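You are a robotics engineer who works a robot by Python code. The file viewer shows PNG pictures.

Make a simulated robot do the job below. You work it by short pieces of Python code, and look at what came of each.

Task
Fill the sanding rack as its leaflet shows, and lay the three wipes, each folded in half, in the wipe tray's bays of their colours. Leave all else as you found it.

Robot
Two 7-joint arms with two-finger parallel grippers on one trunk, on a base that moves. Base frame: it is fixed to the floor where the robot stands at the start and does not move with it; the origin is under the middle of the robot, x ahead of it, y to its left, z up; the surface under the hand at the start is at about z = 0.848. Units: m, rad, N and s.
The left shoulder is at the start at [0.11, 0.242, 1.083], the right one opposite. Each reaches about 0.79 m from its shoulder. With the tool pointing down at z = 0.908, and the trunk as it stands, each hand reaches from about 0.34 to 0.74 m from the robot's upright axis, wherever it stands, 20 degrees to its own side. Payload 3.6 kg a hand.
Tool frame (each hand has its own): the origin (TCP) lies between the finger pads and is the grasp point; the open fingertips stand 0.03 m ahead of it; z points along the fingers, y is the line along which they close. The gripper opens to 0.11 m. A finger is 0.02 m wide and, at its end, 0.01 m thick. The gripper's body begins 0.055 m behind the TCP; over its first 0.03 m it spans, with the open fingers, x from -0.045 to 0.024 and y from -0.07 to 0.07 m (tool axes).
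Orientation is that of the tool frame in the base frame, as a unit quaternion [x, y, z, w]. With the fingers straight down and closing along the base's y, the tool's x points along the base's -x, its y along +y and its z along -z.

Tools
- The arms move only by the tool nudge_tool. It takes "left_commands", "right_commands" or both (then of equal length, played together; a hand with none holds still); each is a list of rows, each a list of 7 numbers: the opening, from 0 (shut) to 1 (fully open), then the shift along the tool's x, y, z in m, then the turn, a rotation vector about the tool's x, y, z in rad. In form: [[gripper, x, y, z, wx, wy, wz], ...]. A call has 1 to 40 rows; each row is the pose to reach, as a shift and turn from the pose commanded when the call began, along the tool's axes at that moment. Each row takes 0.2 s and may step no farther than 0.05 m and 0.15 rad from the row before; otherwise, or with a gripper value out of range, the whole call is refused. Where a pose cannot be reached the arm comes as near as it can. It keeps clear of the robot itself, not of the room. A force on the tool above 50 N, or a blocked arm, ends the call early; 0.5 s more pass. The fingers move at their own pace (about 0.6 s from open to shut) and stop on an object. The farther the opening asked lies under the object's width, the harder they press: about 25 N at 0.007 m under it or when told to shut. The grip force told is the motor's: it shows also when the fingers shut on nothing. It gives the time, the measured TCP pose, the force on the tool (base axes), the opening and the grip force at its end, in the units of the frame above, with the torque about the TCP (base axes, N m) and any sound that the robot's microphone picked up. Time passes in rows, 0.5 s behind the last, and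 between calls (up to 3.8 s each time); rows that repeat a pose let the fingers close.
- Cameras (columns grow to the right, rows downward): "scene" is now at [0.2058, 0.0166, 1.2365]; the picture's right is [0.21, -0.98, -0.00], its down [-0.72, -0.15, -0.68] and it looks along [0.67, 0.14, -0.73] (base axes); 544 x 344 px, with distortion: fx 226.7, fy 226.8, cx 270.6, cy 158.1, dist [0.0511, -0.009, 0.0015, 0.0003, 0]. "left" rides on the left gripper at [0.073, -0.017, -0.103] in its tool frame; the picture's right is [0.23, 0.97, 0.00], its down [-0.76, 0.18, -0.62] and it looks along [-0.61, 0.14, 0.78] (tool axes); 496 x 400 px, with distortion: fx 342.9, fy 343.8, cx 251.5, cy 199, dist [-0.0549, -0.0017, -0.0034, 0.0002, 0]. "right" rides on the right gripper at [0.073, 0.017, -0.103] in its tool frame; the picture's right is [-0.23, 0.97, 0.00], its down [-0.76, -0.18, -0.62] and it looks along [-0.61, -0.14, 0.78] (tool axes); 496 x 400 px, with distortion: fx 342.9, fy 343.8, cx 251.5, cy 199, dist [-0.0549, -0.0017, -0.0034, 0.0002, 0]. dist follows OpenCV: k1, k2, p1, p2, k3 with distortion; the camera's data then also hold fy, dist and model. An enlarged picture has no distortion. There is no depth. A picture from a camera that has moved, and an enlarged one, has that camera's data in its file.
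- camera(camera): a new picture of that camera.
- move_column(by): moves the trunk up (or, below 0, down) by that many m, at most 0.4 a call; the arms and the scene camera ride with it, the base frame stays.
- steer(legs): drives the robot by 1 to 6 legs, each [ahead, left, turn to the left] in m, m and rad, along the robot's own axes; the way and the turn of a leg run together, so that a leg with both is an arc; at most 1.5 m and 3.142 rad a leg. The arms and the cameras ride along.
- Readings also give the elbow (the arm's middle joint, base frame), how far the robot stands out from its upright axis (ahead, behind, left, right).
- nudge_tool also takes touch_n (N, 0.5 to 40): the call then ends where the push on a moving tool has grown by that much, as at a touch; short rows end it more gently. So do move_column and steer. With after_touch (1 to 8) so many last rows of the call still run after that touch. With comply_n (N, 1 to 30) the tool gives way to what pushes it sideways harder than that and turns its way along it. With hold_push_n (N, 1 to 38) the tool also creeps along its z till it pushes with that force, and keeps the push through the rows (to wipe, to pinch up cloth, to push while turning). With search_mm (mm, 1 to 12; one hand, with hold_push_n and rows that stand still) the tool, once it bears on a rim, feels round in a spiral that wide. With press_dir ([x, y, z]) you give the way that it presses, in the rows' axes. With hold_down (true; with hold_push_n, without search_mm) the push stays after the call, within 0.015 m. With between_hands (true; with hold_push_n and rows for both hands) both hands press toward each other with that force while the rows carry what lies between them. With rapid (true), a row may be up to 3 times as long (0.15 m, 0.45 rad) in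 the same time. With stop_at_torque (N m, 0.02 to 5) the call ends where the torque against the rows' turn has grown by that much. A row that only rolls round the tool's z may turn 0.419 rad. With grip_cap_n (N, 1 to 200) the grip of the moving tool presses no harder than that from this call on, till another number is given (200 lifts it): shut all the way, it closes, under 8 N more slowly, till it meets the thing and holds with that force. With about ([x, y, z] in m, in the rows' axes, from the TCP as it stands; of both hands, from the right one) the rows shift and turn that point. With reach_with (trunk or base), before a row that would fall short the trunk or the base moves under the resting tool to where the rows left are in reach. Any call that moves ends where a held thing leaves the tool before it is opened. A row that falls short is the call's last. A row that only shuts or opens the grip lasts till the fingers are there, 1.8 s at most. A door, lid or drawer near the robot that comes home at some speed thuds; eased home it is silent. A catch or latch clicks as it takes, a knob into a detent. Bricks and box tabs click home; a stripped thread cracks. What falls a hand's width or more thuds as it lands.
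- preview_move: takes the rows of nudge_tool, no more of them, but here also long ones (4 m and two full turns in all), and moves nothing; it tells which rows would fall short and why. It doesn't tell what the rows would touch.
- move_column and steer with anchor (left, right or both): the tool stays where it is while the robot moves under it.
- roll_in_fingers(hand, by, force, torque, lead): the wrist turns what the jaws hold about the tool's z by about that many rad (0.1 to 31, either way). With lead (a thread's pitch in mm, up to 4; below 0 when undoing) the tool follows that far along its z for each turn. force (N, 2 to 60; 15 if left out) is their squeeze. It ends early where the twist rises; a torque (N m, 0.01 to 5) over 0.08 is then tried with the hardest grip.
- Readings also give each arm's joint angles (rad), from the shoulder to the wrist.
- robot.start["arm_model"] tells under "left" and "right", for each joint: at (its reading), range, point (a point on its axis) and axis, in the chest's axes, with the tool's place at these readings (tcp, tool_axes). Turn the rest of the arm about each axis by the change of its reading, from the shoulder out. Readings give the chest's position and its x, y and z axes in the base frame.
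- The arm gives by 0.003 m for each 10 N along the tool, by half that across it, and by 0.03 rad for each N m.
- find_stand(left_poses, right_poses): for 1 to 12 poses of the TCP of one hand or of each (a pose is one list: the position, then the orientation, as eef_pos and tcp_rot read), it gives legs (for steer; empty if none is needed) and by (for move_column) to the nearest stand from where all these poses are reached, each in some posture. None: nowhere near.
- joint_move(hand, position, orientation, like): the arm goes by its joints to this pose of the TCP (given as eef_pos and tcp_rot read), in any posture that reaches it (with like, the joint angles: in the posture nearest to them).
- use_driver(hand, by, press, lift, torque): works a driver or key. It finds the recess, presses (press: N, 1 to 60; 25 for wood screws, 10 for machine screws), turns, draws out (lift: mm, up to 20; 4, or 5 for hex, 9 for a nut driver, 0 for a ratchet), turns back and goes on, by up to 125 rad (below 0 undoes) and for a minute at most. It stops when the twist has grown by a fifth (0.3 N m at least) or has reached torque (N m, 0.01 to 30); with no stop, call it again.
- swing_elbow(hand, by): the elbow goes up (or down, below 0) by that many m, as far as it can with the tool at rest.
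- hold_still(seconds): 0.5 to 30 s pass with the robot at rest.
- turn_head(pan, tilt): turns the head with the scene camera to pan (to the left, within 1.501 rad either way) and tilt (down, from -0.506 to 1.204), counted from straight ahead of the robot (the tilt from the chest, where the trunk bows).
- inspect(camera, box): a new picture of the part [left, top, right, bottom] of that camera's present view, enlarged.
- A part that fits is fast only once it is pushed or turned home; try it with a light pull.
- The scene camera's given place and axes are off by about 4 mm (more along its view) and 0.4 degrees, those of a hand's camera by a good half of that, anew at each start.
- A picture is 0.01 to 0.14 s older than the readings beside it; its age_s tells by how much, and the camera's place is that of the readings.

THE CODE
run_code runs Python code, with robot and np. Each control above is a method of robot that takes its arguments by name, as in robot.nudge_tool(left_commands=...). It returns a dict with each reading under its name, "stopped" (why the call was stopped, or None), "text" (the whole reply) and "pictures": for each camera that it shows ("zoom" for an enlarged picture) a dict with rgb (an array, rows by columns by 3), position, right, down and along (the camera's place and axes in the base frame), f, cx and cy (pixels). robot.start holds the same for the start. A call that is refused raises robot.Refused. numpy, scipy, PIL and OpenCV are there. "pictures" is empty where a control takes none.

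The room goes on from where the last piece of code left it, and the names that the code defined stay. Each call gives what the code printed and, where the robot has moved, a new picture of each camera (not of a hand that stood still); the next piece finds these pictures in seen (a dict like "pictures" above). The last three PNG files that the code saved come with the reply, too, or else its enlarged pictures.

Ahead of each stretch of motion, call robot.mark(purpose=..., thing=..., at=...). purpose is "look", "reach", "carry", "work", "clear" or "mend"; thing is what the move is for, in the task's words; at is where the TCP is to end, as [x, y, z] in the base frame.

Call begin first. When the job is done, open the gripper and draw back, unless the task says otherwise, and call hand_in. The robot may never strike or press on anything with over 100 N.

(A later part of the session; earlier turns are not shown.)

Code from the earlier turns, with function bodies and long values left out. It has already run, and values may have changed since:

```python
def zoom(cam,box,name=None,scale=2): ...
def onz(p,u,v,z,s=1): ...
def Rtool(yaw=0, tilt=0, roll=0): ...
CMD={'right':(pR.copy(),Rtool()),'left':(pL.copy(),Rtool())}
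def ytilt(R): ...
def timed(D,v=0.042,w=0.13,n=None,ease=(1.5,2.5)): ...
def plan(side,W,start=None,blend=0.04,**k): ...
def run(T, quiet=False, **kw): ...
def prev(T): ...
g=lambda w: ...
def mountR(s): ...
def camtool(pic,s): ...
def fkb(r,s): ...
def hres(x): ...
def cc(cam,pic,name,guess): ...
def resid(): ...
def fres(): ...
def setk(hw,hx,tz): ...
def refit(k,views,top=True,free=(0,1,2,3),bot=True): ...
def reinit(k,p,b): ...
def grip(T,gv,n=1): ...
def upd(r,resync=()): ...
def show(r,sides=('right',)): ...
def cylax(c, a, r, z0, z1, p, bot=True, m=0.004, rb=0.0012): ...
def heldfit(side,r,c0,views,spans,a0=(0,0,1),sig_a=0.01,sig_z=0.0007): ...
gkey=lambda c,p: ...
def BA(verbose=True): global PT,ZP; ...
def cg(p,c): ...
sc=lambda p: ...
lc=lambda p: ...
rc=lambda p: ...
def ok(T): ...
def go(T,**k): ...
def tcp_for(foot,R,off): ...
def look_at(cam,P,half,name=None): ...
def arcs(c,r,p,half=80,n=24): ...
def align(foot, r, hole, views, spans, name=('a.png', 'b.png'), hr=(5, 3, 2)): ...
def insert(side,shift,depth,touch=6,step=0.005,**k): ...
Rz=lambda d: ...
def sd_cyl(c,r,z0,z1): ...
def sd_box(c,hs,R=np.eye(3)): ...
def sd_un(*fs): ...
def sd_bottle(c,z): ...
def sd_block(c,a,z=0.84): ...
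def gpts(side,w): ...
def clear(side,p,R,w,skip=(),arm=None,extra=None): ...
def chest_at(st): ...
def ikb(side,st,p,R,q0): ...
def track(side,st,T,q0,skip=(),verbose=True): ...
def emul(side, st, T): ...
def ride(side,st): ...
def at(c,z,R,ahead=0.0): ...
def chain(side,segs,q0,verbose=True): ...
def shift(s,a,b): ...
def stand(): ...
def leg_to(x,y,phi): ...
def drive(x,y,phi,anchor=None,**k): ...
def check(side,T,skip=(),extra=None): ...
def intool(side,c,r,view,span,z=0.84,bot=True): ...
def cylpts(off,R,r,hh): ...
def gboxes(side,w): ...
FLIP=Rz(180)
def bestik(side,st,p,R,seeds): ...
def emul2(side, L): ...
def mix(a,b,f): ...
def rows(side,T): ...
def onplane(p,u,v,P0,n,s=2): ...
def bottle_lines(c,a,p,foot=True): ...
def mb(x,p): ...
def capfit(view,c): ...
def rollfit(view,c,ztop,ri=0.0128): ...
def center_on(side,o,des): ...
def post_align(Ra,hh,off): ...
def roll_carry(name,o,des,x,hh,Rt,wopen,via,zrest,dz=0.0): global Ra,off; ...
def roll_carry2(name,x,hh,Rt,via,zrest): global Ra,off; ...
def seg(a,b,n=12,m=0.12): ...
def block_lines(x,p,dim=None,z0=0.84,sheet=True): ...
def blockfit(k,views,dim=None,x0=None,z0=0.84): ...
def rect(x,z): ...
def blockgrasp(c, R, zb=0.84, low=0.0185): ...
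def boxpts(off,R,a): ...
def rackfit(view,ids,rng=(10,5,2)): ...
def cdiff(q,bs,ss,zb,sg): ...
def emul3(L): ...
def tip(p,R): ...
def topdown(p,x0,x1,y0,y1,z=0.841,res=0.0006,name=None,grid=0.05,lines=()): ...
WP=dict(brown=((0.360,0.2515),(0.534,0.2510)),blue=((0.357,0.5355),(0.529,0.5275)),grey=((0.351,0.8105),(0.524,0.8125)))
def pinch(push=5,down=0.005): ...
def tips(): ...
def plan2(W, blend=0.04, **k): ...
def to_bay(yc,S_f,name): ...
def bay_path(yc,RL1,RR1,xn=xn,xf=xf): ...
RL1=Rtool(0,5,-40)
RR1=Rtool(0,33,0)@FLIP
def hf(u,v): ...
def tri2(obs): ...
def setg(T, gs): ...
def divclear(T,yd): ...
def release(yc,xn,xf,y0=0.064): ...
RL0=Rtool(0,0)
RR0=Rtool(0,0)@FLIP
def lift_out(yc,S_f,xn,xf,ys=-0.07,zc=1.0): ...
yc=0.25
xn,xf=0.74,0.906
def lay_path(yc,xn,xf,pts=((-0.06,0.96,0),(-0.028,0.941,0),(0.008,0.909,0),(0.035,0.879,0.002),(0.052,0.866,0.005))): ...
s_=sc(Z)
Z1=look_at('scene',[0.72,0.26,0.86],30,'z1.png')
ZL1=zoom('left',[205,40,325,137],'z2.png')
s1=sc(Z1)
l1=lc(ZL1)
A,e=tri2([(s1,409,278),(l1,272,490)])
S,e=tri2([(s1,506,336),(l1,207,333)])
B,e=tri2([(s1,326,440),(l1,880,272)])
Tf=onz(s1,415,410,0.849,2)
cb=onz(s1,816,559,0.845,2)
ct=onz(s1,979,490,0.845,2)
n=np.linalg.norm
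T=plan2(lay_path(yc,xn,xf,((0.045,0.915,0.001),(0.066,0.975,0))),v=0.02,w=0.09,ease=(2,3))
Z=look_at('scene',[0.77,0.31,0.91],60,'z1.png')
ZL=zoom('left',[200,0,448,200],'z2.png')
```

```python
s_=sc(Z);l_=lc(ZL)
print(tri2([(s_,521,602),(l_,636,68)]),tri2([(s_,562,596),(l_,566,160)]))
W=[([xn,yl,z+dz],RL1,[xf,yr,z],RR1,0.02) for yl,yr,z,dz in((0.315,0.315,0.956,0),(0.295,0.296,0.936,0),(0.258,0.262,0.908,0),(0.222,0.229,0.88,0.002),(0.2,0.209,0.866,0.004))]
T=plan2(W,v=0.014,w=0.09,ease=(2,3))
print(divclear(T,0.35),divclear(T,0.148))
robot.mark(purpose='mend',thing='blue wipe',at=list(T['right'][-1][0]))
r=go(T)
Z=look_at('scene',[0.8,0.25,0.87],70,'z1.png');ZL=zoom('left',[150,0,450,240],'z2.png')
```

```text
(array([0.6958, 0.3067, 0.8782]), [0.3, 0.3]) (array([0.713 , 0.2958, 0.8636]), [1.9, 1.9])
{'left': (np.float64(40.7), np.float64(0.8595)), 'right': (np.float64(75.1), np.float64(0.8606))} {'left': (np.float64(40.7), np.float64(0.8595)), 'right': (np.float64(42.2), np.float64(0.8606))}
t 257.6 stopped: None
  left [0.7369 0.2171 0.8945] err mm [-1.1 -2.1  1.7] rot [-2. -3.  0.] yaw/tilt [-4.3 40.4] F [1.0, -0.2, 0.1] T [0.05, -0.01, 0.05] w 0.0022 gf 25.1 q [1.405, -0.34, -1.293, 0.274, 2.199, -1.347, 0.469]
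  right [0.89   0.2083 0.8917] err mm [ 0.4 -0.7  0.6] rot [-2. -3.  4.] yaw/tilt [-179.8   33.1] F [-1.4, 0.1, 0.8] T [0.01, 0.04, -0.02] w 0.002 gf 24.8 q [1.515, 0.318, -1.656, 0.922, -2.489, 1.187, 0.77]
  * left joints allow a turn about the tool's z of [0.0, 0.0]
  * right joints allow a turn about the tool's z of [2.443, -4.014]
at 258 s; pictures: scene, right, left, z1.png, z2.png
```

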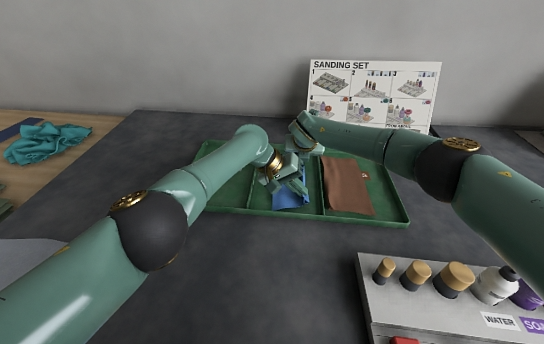

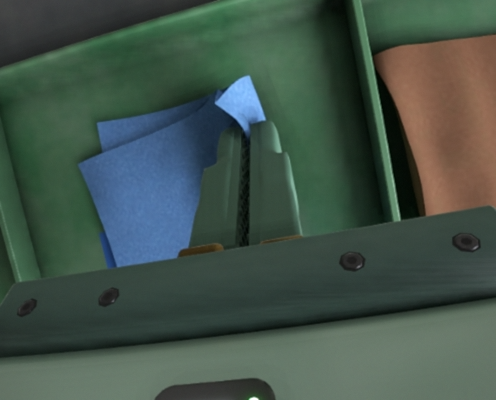

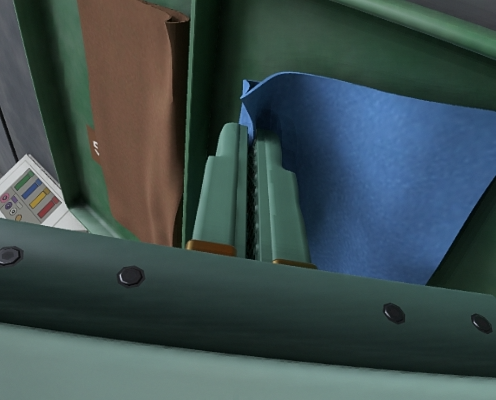

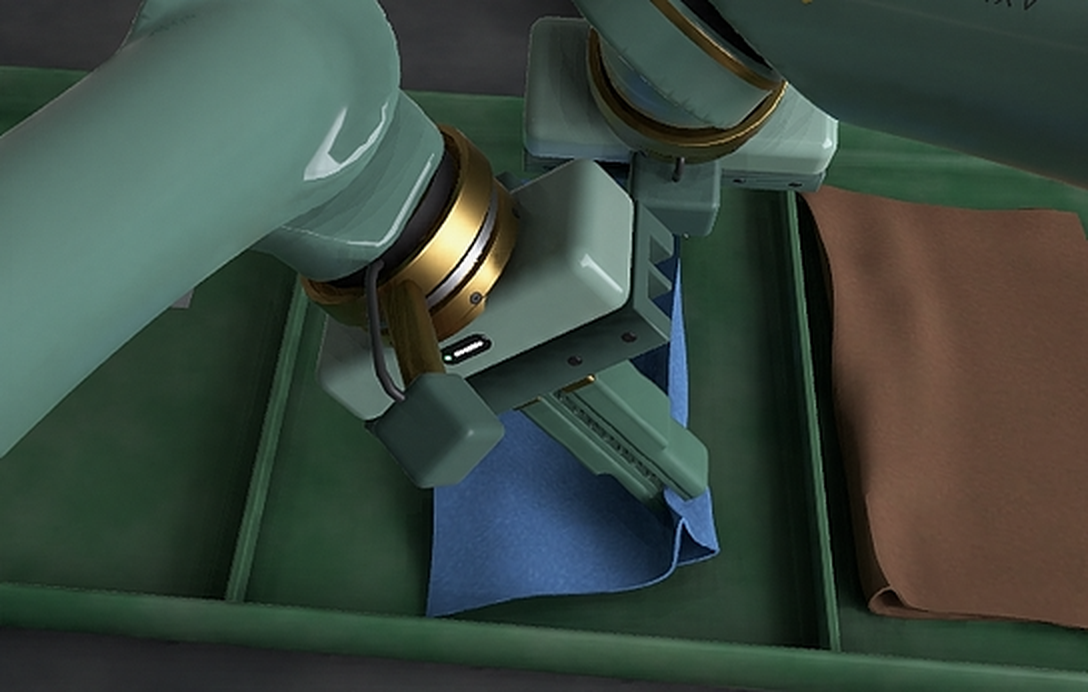

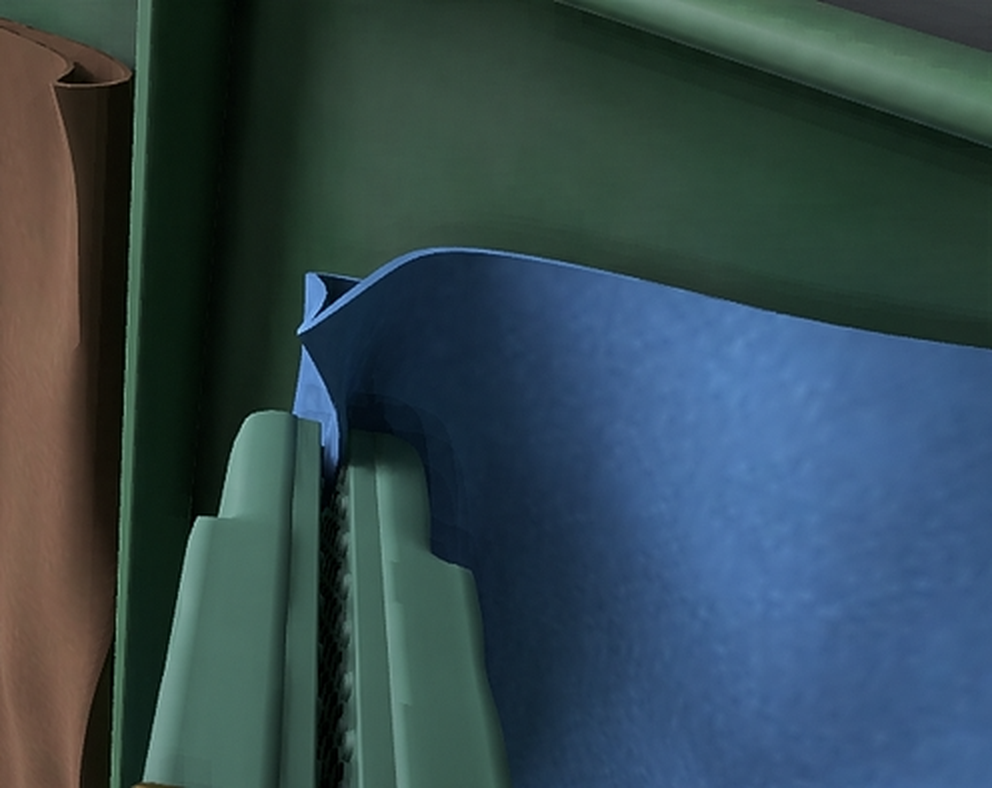

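```python
pr=robot.camera(camera='right')['pictures']['right'];r0=rc(pr)
a=onz(r0,79,164,0.847);b=onz(r0,97,122,0.845);print(a.round(3),b.round(3),np.linalg.norm((a-b)[:2]))
print(onz(r0,109,267,0.847).round(3))
s_=sc(Z);print(onz(s_,427,616,0.846,2).round(3),onz(s_,433,490,0.846,2).round(3))
ZR=zoom('right',[50,60,300,260],'z3.png')
Z1=look_at('scene',[0.72,0.24,0.86],30,'z1.png')
```

```text
[0.916 0.307 0.847] [0.937 0.292 0.845] 0.02530072886786017
[0.857 0.303 0.847]
[0.688 0.283 0.846] [0.745 0.288 0.846]
at 258 s; pictures: z3.png, z1.png
```

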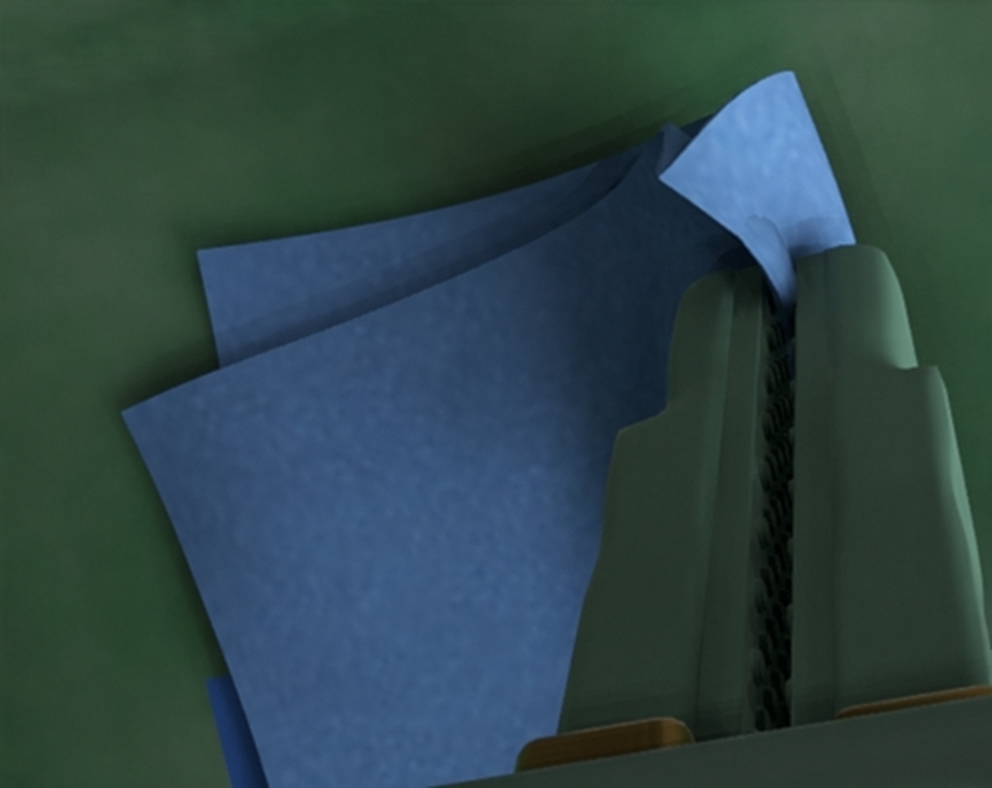

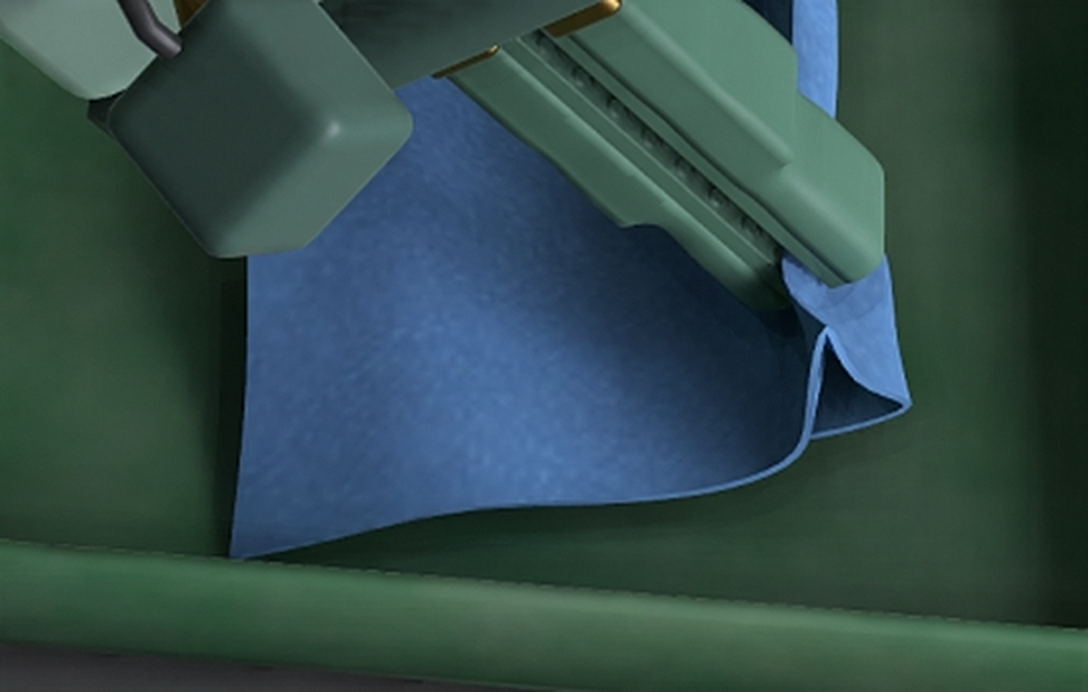

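```python
def release2(a,b,up):
    T1=plan2([(a,RL1,b,RR1)],v=0.007,ease=(1,1))
    sv=dict(CMD)
    for s_ in T1: CMD[s_]=T1[s_][-1][:2]
    a=np.array(a);b=np.array(b)
    T2=plan2([(a+up[0],RL1,b+up[1],RR1),([*(a+up[2])[:2],0.95],RL1,[*(b+up[2])[:2],0.95],RR1)],v=0.022,ease=(3,2))
    CMD.update(sv)
    T2=setg(T2,lambda i:0.026 if i<3 else 0.04)
    return {s_:T1[s_]+[(*T1[s_][-1][:2],g(0.026))]*2+T2[s_] for s_ in T1}
T=release2([xn,0.198,0.879],[xf,0.196,0.875],[np.array([0,0.008,0.024]),np.array([0,0.0,0.026]),np.array([-0.005,0.035,0])])
print(divclear(T,0.148))
robot.mark(purpose='clear',thing='blue wipe',at=list(T['right'][-1][0]))
r=go(T)
Z=look_at('scene',[0.8,0.24,0.86],70,'z1.png')
```

```text
{'left': (np.float64(41.0), np.float64(0.861)), 'right': (np.float64(22.5), np.float64(0.8621))}
t 260.9 stopped: None
  left [0.7333 0.2508 0.9729] err mm [ 0.3 -1.5  0. ] rot [ 1. -3.  3.] yaw/tilt [-4.1 40.2] F [-0.5, -0.1, -0.7] T [-0.04, -0.01, 0.02] w 0.0402 gf 0.1 q [1.506, -0.066, -1.333, 0.768, 2.234, -1.403, 0.792]
  right [0.8841 0.2296 0.9749] err mm [-0.5 -1.4 -0.3] rot [-3. -3.  3.] yaw/tilt [-179.9   33.2] F [-0.2, 0.0, -0.2] T [-0.01, -0.01, 0.03] w 0.0401 gf 0.0 q [1.672, 0.316, -1.662, 1.011, -2.456, 1.365, 0.714]
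  * left joints allow a turn about the tool's z of [3.84, -1.222]
  * right joints allow a turn about the tool's z of [2.443, -3.84]
at 261 s; pictures: scene, right, left, z1.png
```

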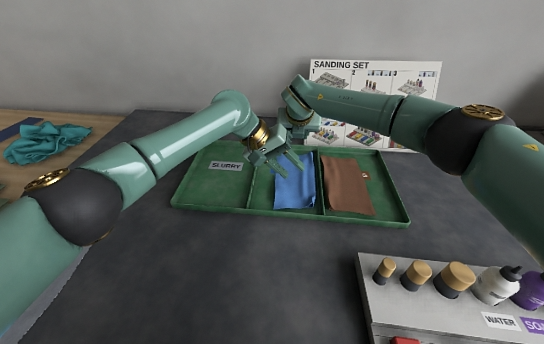

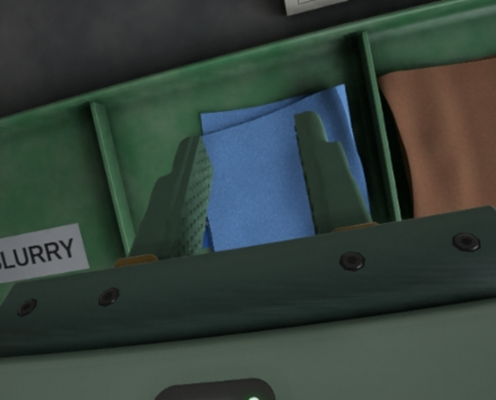

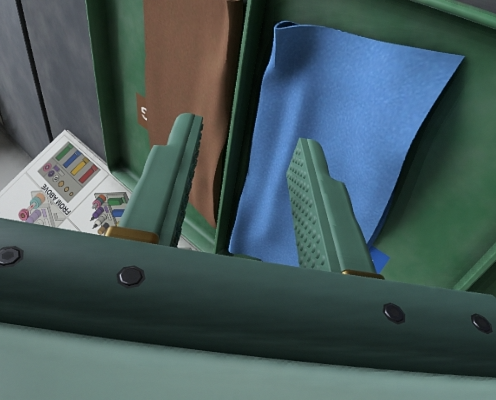

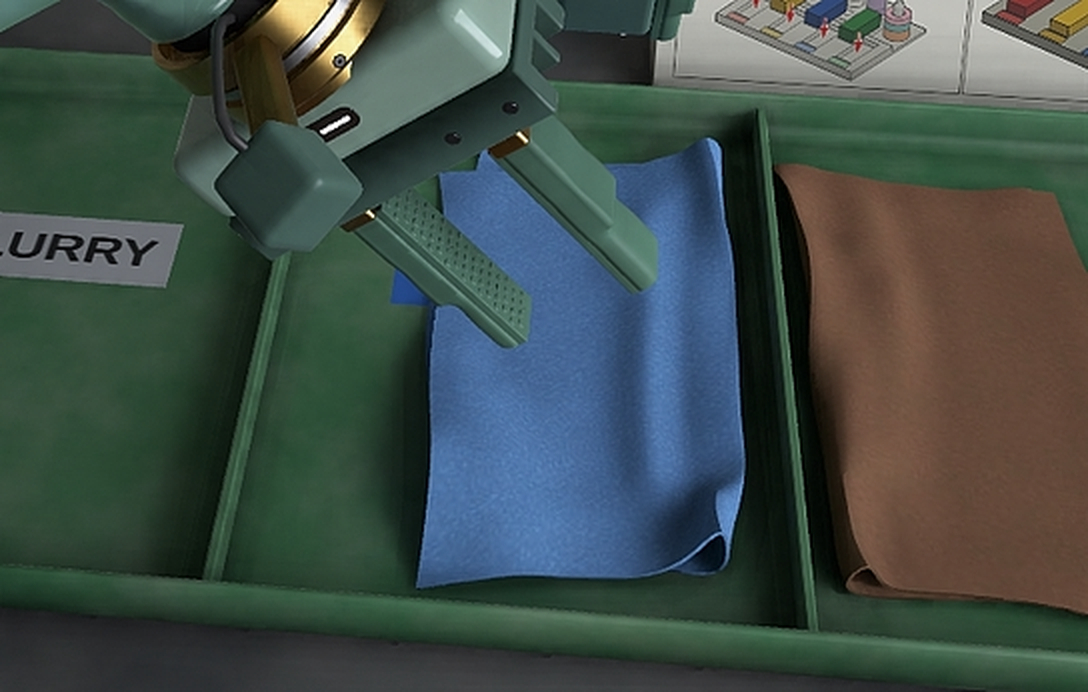

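```python
s_=sc(Z)
for u,v,z in((417,587,.847),(439,173,.848),(482,152,.845),(727,568,.848),(745,470,.85),(715,140,.855),(812,628,.86),(212,578,.86)): print((u,v),onz(s_,u,v,z,2).round(3))
ZR=zoom('right',[160,60,400,254],'z3.png');ZL=zoom('left',[240,0,490,200],'z2.png')
S_g=(-0.04,0.75,19.0)
(pl_,pr_)=WP['grey']
print(emul3([(S_g,([*pl_,z],RL0),([*pr_,z],RR0)) for z in (0.93,0.878,1.03)]),leg_to(*S_g))
```

```text
(417, 587) [0.691 0.279 0.847]
(439, 173) [0.916 0.294 0.848]
(482, 152) [0.937 0.276 0.845]
(727, 568) [0.711 0.172 0.848]
(745, 470) [0.756 0.165 0.85 ]
(715, 140) [0.946 0.173 0.855]
(812, 628) [0.68  0.147 0.86 ]
(212, 578) [0.677 0.348 0.86 ]
every row is in reach [-0.0197028828961086, 0.5697303391036129, 0.062378584572112754]
at 261 s; pictures: scene, z3.png, z2.png
```

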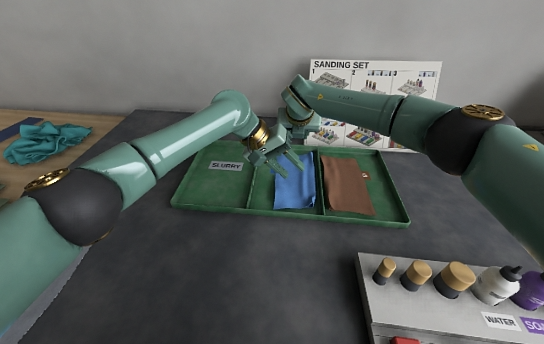

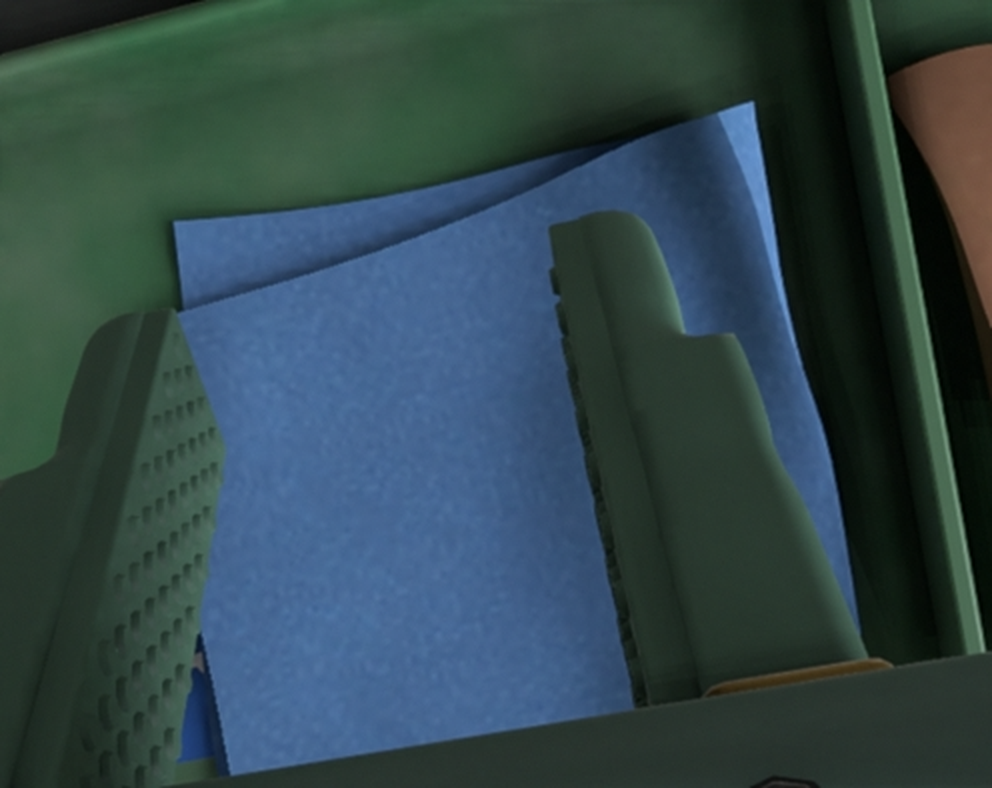

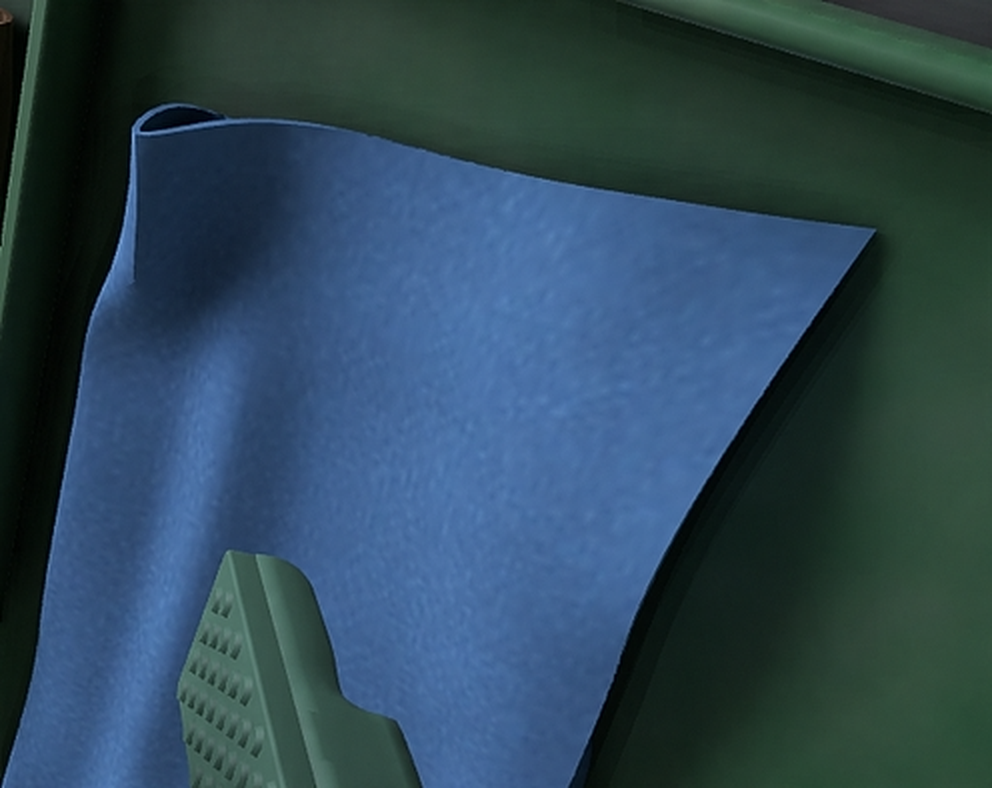

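```python
robot.mark(purpose='reach',thing='grey wipe',at=[*pr_,0.878])
S_g=(-0.04,0.74,19.0)
r=drive(*S_g)
Zb=look_at('scene',[0.44,0.81,0.84],120)
_=topdown(sc(Zb),0.29,0.60,0.65,0.98,z=0.842,res=0.0004,name='td.png')
```

```text
t 264.7 stopped: None
  left [0.5423 0.8164 0.9737] err mm [0. 0. 0.] rot [ 0. -0. -0.] yaw/tilt [-0.7 40.3] F [-0.1, 0.3, 0.0] T [0.03, 0.02, 0.01] w 0.0402 gf 0.1 q [1.504, -0.068, -1.333, 0.768, 2.234, -1.403, 0.791]
  right [0.6956 0.8057 0.9749] err mm [0. 0. 0.] rot [ 0.  0. -0.] yaw/tilt [-176.4   33.1] F [0.8, 0.3, 0.2] T [-0.01, 0.01, 0.0] w 0.0401 gf 0.0 q [1.672, 0.316, -1.66, 1.009, -2.452, 1.365, 0.714]
leg [-0.023  0.56   0.062] stand [-0.0407  0.7421 18.8934  0.0987] [-0.0413, 0.7434, 0.334] [0.749, 0.305, 0.298, 0.38]
at 265 s; pictures: scene, right, left, td.png
```

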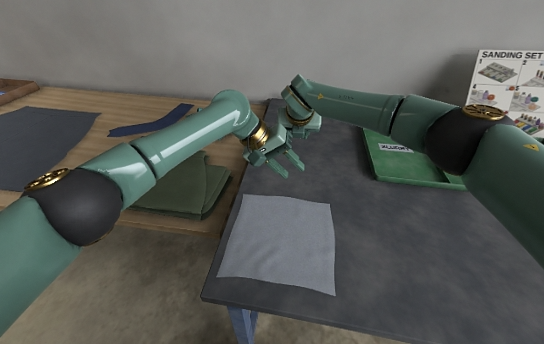

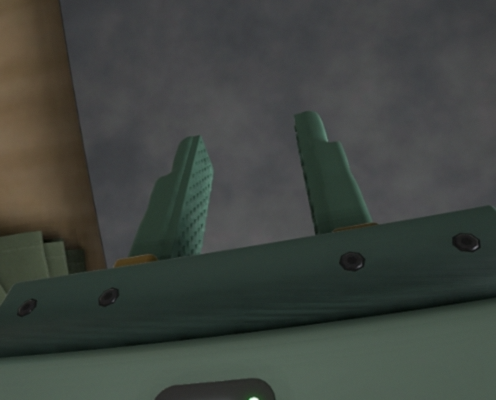

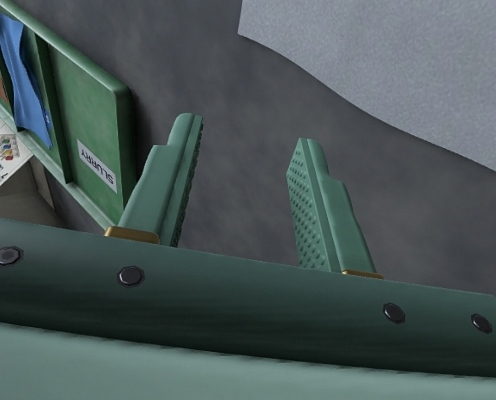

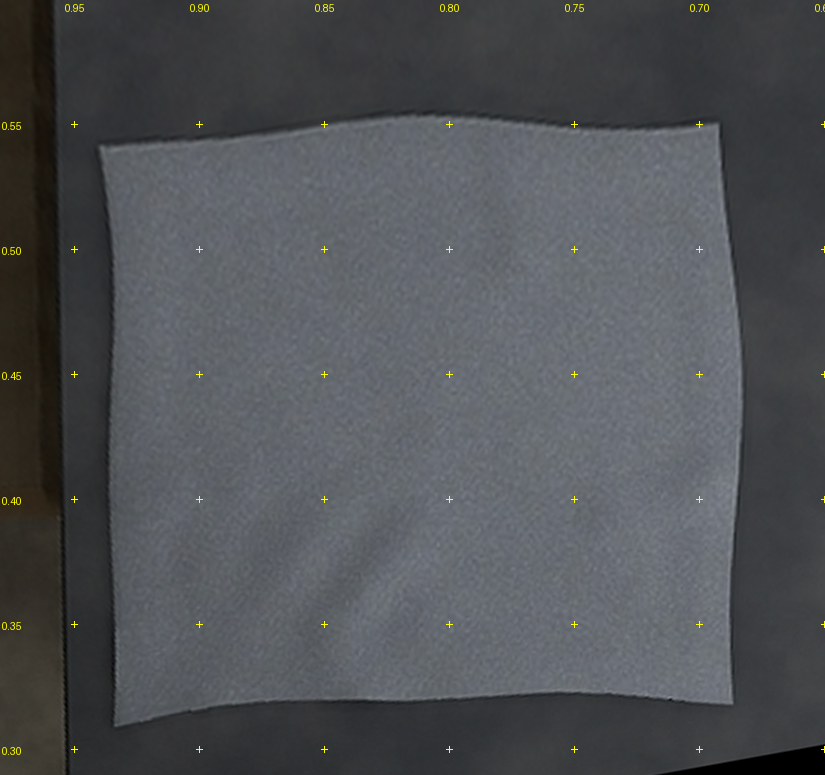

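```python
pl_,pr_=(0.351,0.802),(0.523,0.8055)
RLp=Rtool(1,0);RRp=Rtool(1,0)@FLIP
T=plan2([([*pl_,0.895],RLp,[*pr_,0.895],RRp,0.03),([*pl_,0.848],RLp,[*pr_,0.848],RRp)],v=0.035,w=0.11,ease=(2,4))
T=setg(T,lambda i:0.044)
print(check('left',T['left']),check('right',T['right']))
robot.mark(purpose='reach',thing='grey wipe',at=[*pr_,0.878])
r=go(T)
```

```text
left rows 11 ikerr 0.0001 q [ 1.67 -0.03 -1.89  1.6   1.94 -1.49  1.77] [('table', 8), ('tray', 267), ('top', 655)]
right rows 11 ikerr 0.0002 q [ 1.53  0.4  -1.65  1.33 -2.2   1.65  0.76] [('table', 8), ('tray', 222), ('top', 461), ('small', 463)]
8 8
t 267.3 stopped: None
  left [0.3516 0.8046 0.8776] err mm [ 0.6  2.6 -0.4] rot [-2. -5. -2.] yaw/tilt [0.9 0.3] F [0.4, 0.2, -0.2] T [-0.02, -0.03, 0.02] w 0.0444 gf 0.0 q [1.662, -0.021, -1.878, 1.611, 1.93, -1.503, 1.775]
  right [0.5227 0.8063 0.8786] err mm [-0.3  0.8  0.6] rot [-1. -1. -4.] yaw/tilt [-179.2    0.1] F [-0.4, 0.0, 0.1] T [-0.04, 0.0, -0.02] w 0.0444 gf 0.1 q [1.539, 0.396, -1.658, 1.335, -2.196, 1.651, 0.773]
  * left joints allow a turn about the tool's z of [4.887, -1.745]
  * right joints allow a turn about the tool's z of [2.443, -3.84]
at 267 s; pictures: scene, right, left
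```

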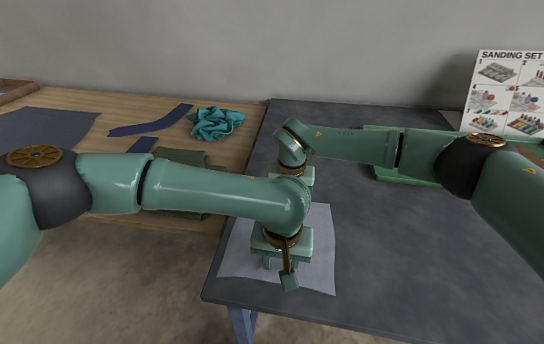

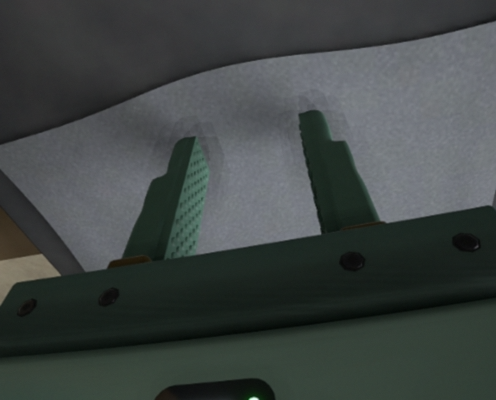

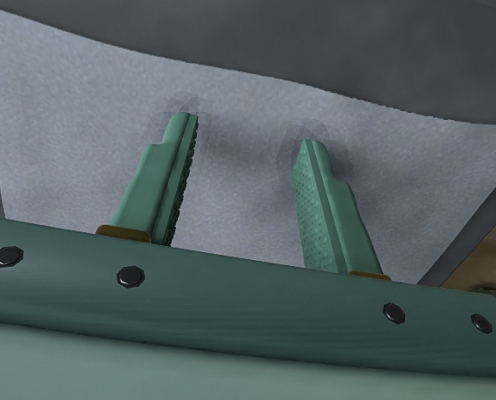

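```python
CMD['left']=(CMD['left'][0]+[0,-0.001,0],CMD['left'][1]) if False else CMD['left']
robot.mark(purpose='work',thing='grey wipe',at=[*pr_,0.872])
r=pinch()
print(tips())
```

```text
t 273.5 stopped: None
  left [0.3512 0.8018 0.8712] err mm [0. 0. 0.] rot [-0. -0.  0.] yaw/tilt [0.9 0.5] F [1.0, -3.9, 4.3] T [-0.08, 0.0, 0.02] w 0.004 gf 2.5 q [1.646, -0.024, -1.885, 1.6, 1.913, -1.491, 1.768]
  right [0.5229 0.8054 0.8708] err mm [0. 0. 0.] rot [-0. -0.  0.] yaw/tilt [-179.2    0.2] F [-1.6, -3.2, 6.2] T [-0.08, 0.04, 0.01] w 0.0019 gf 25.2 q [1.525, 0.394, -1.66, 1.325, -2.201, 1.634, 0.777]
  * left_mean force [0.04, -1.51, 4.96]
  * right_mean force [-0.51, -2.04, 4.92]
  * left joints allow a turn about the tool's z of [4.887, -1.745]
  * right joints allow a turn about the tool's z of [2.443, -3.84]
{'left': array([0.3513, 0.8016, 0.8412]), 'right': array([0.523 , 0.8055, 0.8408])}
at 274 s; pictures: scene, right, left
```

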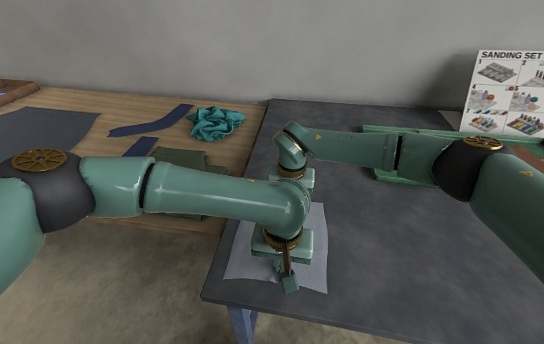

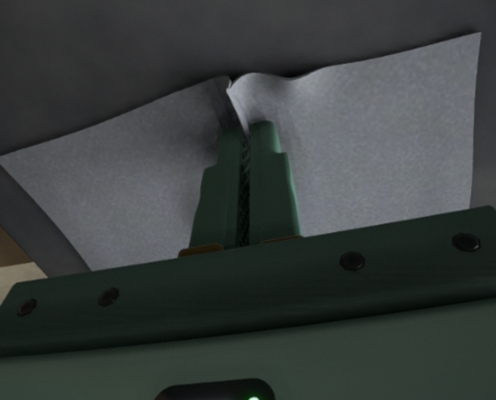

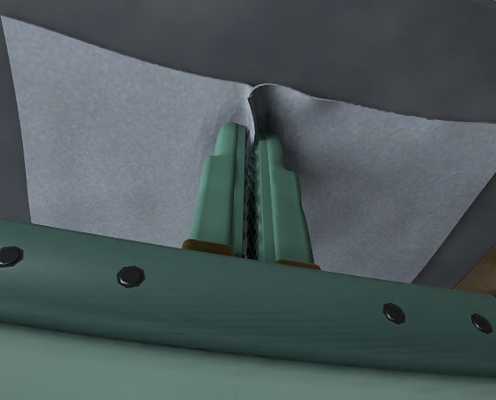

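```python
yc=0.453;xn,xf=0.736,0.902;S_f=(0.145,yc-0.032,15.4)
T=lift_out(yc,S_f,xn,xf,ys=-0.068)
print(check('left',T['left']),check('right',T['right']))
robot.mark(purpose='carry',thing='grey wipe',at=list(tip([xf,yc+0.04,0.864],RR1)[0]))
r=go(T)
Z=look_at('scene',[0.62,0.75,0.93],70,'z1.png')
```

```text
every row is in reach
[0.5515 0.7425 1.    ] [0.7172 0.7526 1.    ]
left rows 17 ikerr 0.0001 q [ 1.59 -0.24 -1.29  0.62  2.24 -1.46  0.86] [('table', 4), ('tray', 252), ('top', 655)]
right rows 17 ikerr 0.0001 q [ 1.76  0.48 -1.65  1.16 -2.41  1.43  0.63] [('table', 4), ('tray', 221), ('top', 460), ('small', 463)]
4 4
t 277.5 stopped: None
  left [0.5486 0.7612 1.0199] err mm [ 0.2 -0.5 -3. ] rot [5. 6. 3.] yaw/tilt [-0.2 39.9] F [-0.1, -0.1, 0.5] T [0.03, 0.02, 0.01] w 0.0021 gf 25.3 q [1.597, -0.239, -1.299, 0.613, 2.244, -1.456, 0.866]
  right [0.7014 0.7538 1.0235] err mm [ 0.4  2.2 -1.6] rot [-1.  1.  2.] yaw/tilt [-176.4   32.9] F [0.4, -0.7, -0.9] T [0.03, 0.0, 0.01] w 0.0019 gf 25.0 q [1.768, 0.478, -1.665, 1.159, -2.403, 1.426, 0.641]
  * left joints allow a turn about the tool's z of [3.84, -1.222]
  * right joints allow a turn about the tool's z of [2.618, -3.84]
at 278 s; pictures: scene, right, left, z1.png
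```

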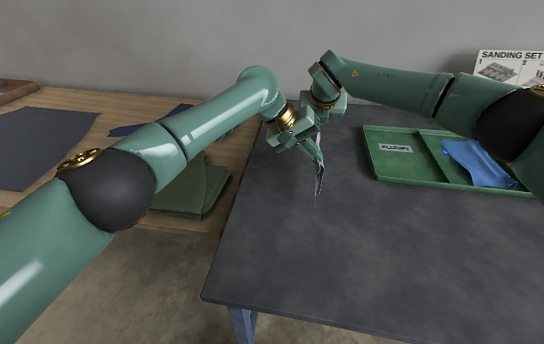

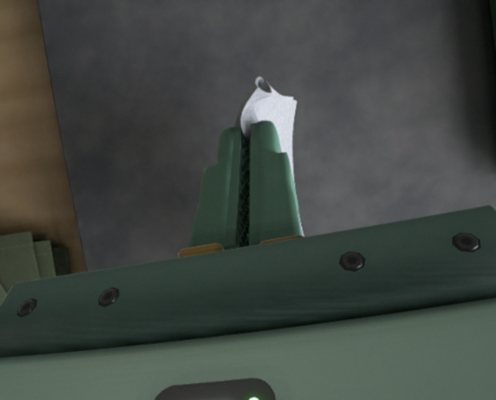

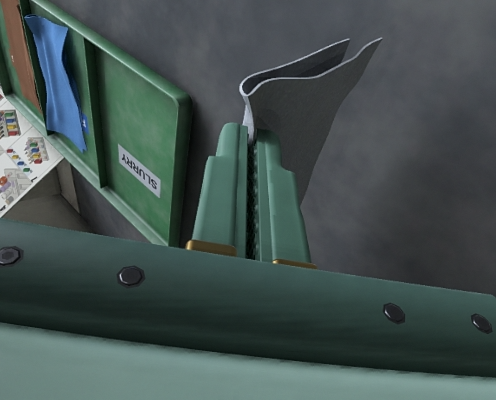

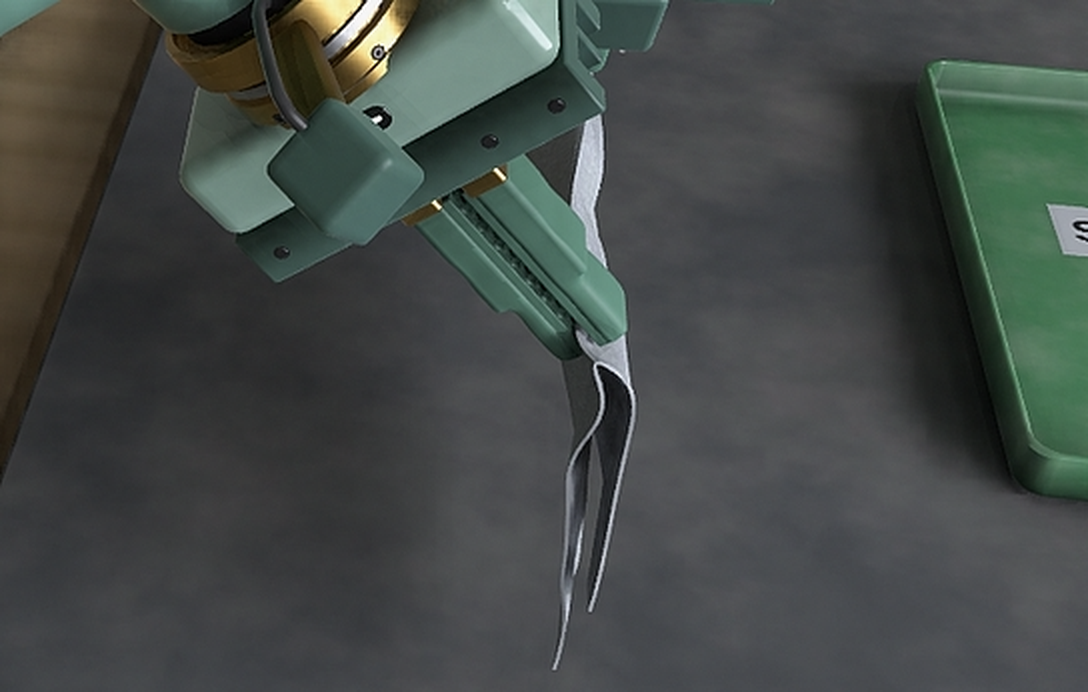

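```python
ZL=zoom('left',[200,0,448,200],'z2.png');s_=sc(Z);l_=lc(ZL)
c1,e1=tri2([(s_,555,669),(l_,736,152)]);c2,e2=tri2([(s_,590,611),(l_,596,158)]);print(c1,e1,c2,e2)
ZR=zoom('right',[210,55,330,152],'z3.png')
```

```text
[0.5182 0.7397 0.8725] [1.1, 1.1] [0.5189 0.7313 0.9037] [0.1, 0.1]
at 278 s; pictures: z2.png, z3.png
```

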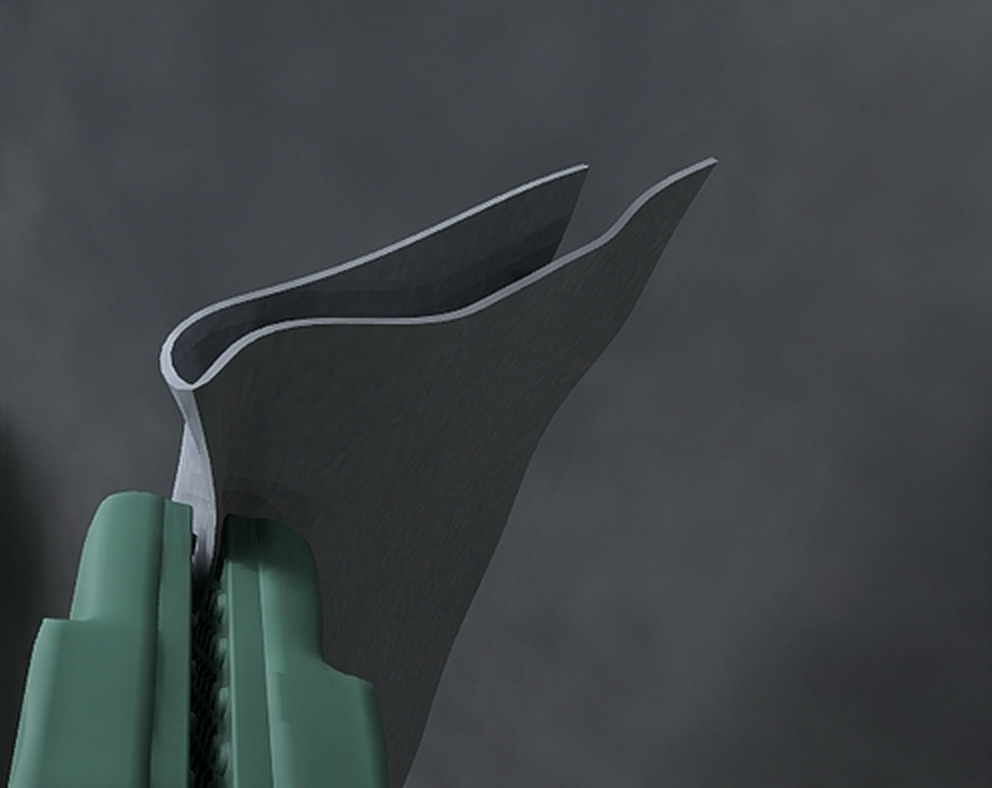

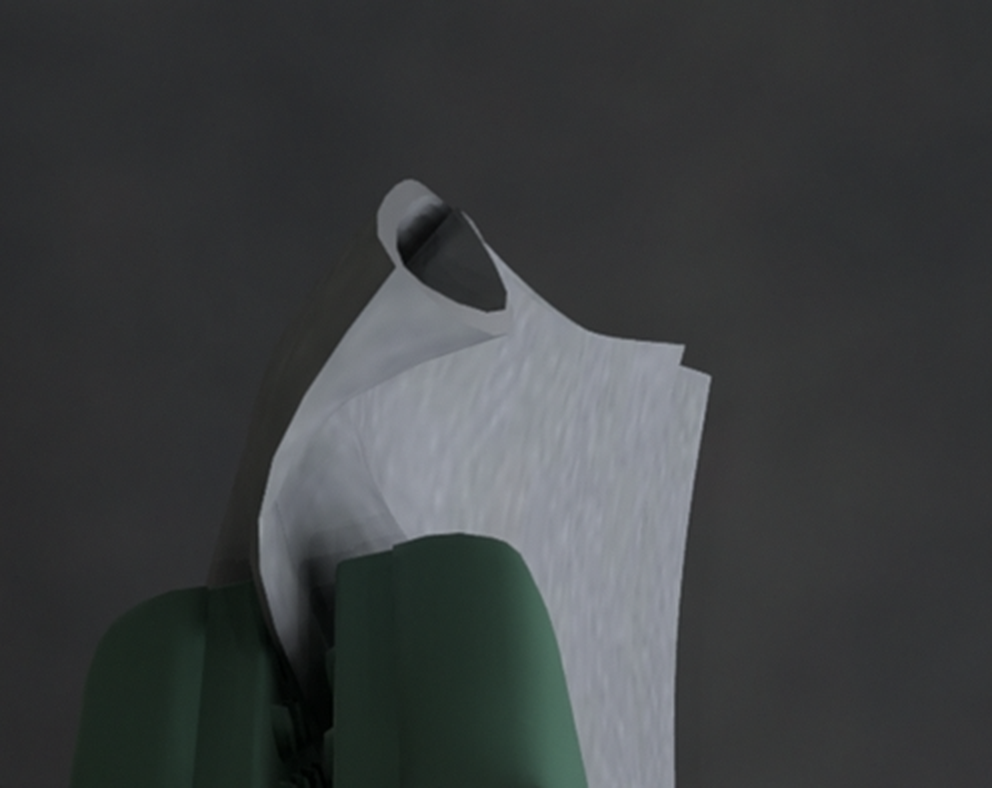

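```python
r=drive(*S_f)
print(tips())
Z=look_at('scene',[0.8,0.42,0.92],70,'z1.png');ZL=zoom('left',[200,0,448,200],'z2.png')
```

```text
t 280.2 stopped: None
  left [0.7329 0.4064 1.0194] err mm [0. 0. 0.] rot [ 0. -0. -0.] yaw/tilt [-3.7 40. ] F [-0.3, 0.2, 0.0] T [0.06, 0.01, -0.02] w 0.0021 gf 24.7 q [1.597, -0.237, -1.299, 0.613, 2.244, -1.456, 0.866]
  right [0.8851 0.388  1.0222] err mm [0. 0. 0.] rot [ 0. -0.  0.] yaw/tilt [180.   32.9] F [0.9, 0.7, -0.4] T [0.0, 0.02, -0.01] w 0.0019 gf 25.0 q [1.768, 0.478, -1.665, 1.159, -2.403, 1.426, 0.639]
leg [ 0.083 -0.362 -0.061] stand [ 0.145   0.4259 15.3024  0.0986] [0.1466, 0.4267, 0.271] [0.732, 0.285, 0.307, 0.428]
{'left': array([0.7348, 0.3873, 0.9964]), 'right': array([0.9014, 0.3879, 0.997 ])}
at 281 s; pictures: scene, right, left, z1.png, z2.png
```

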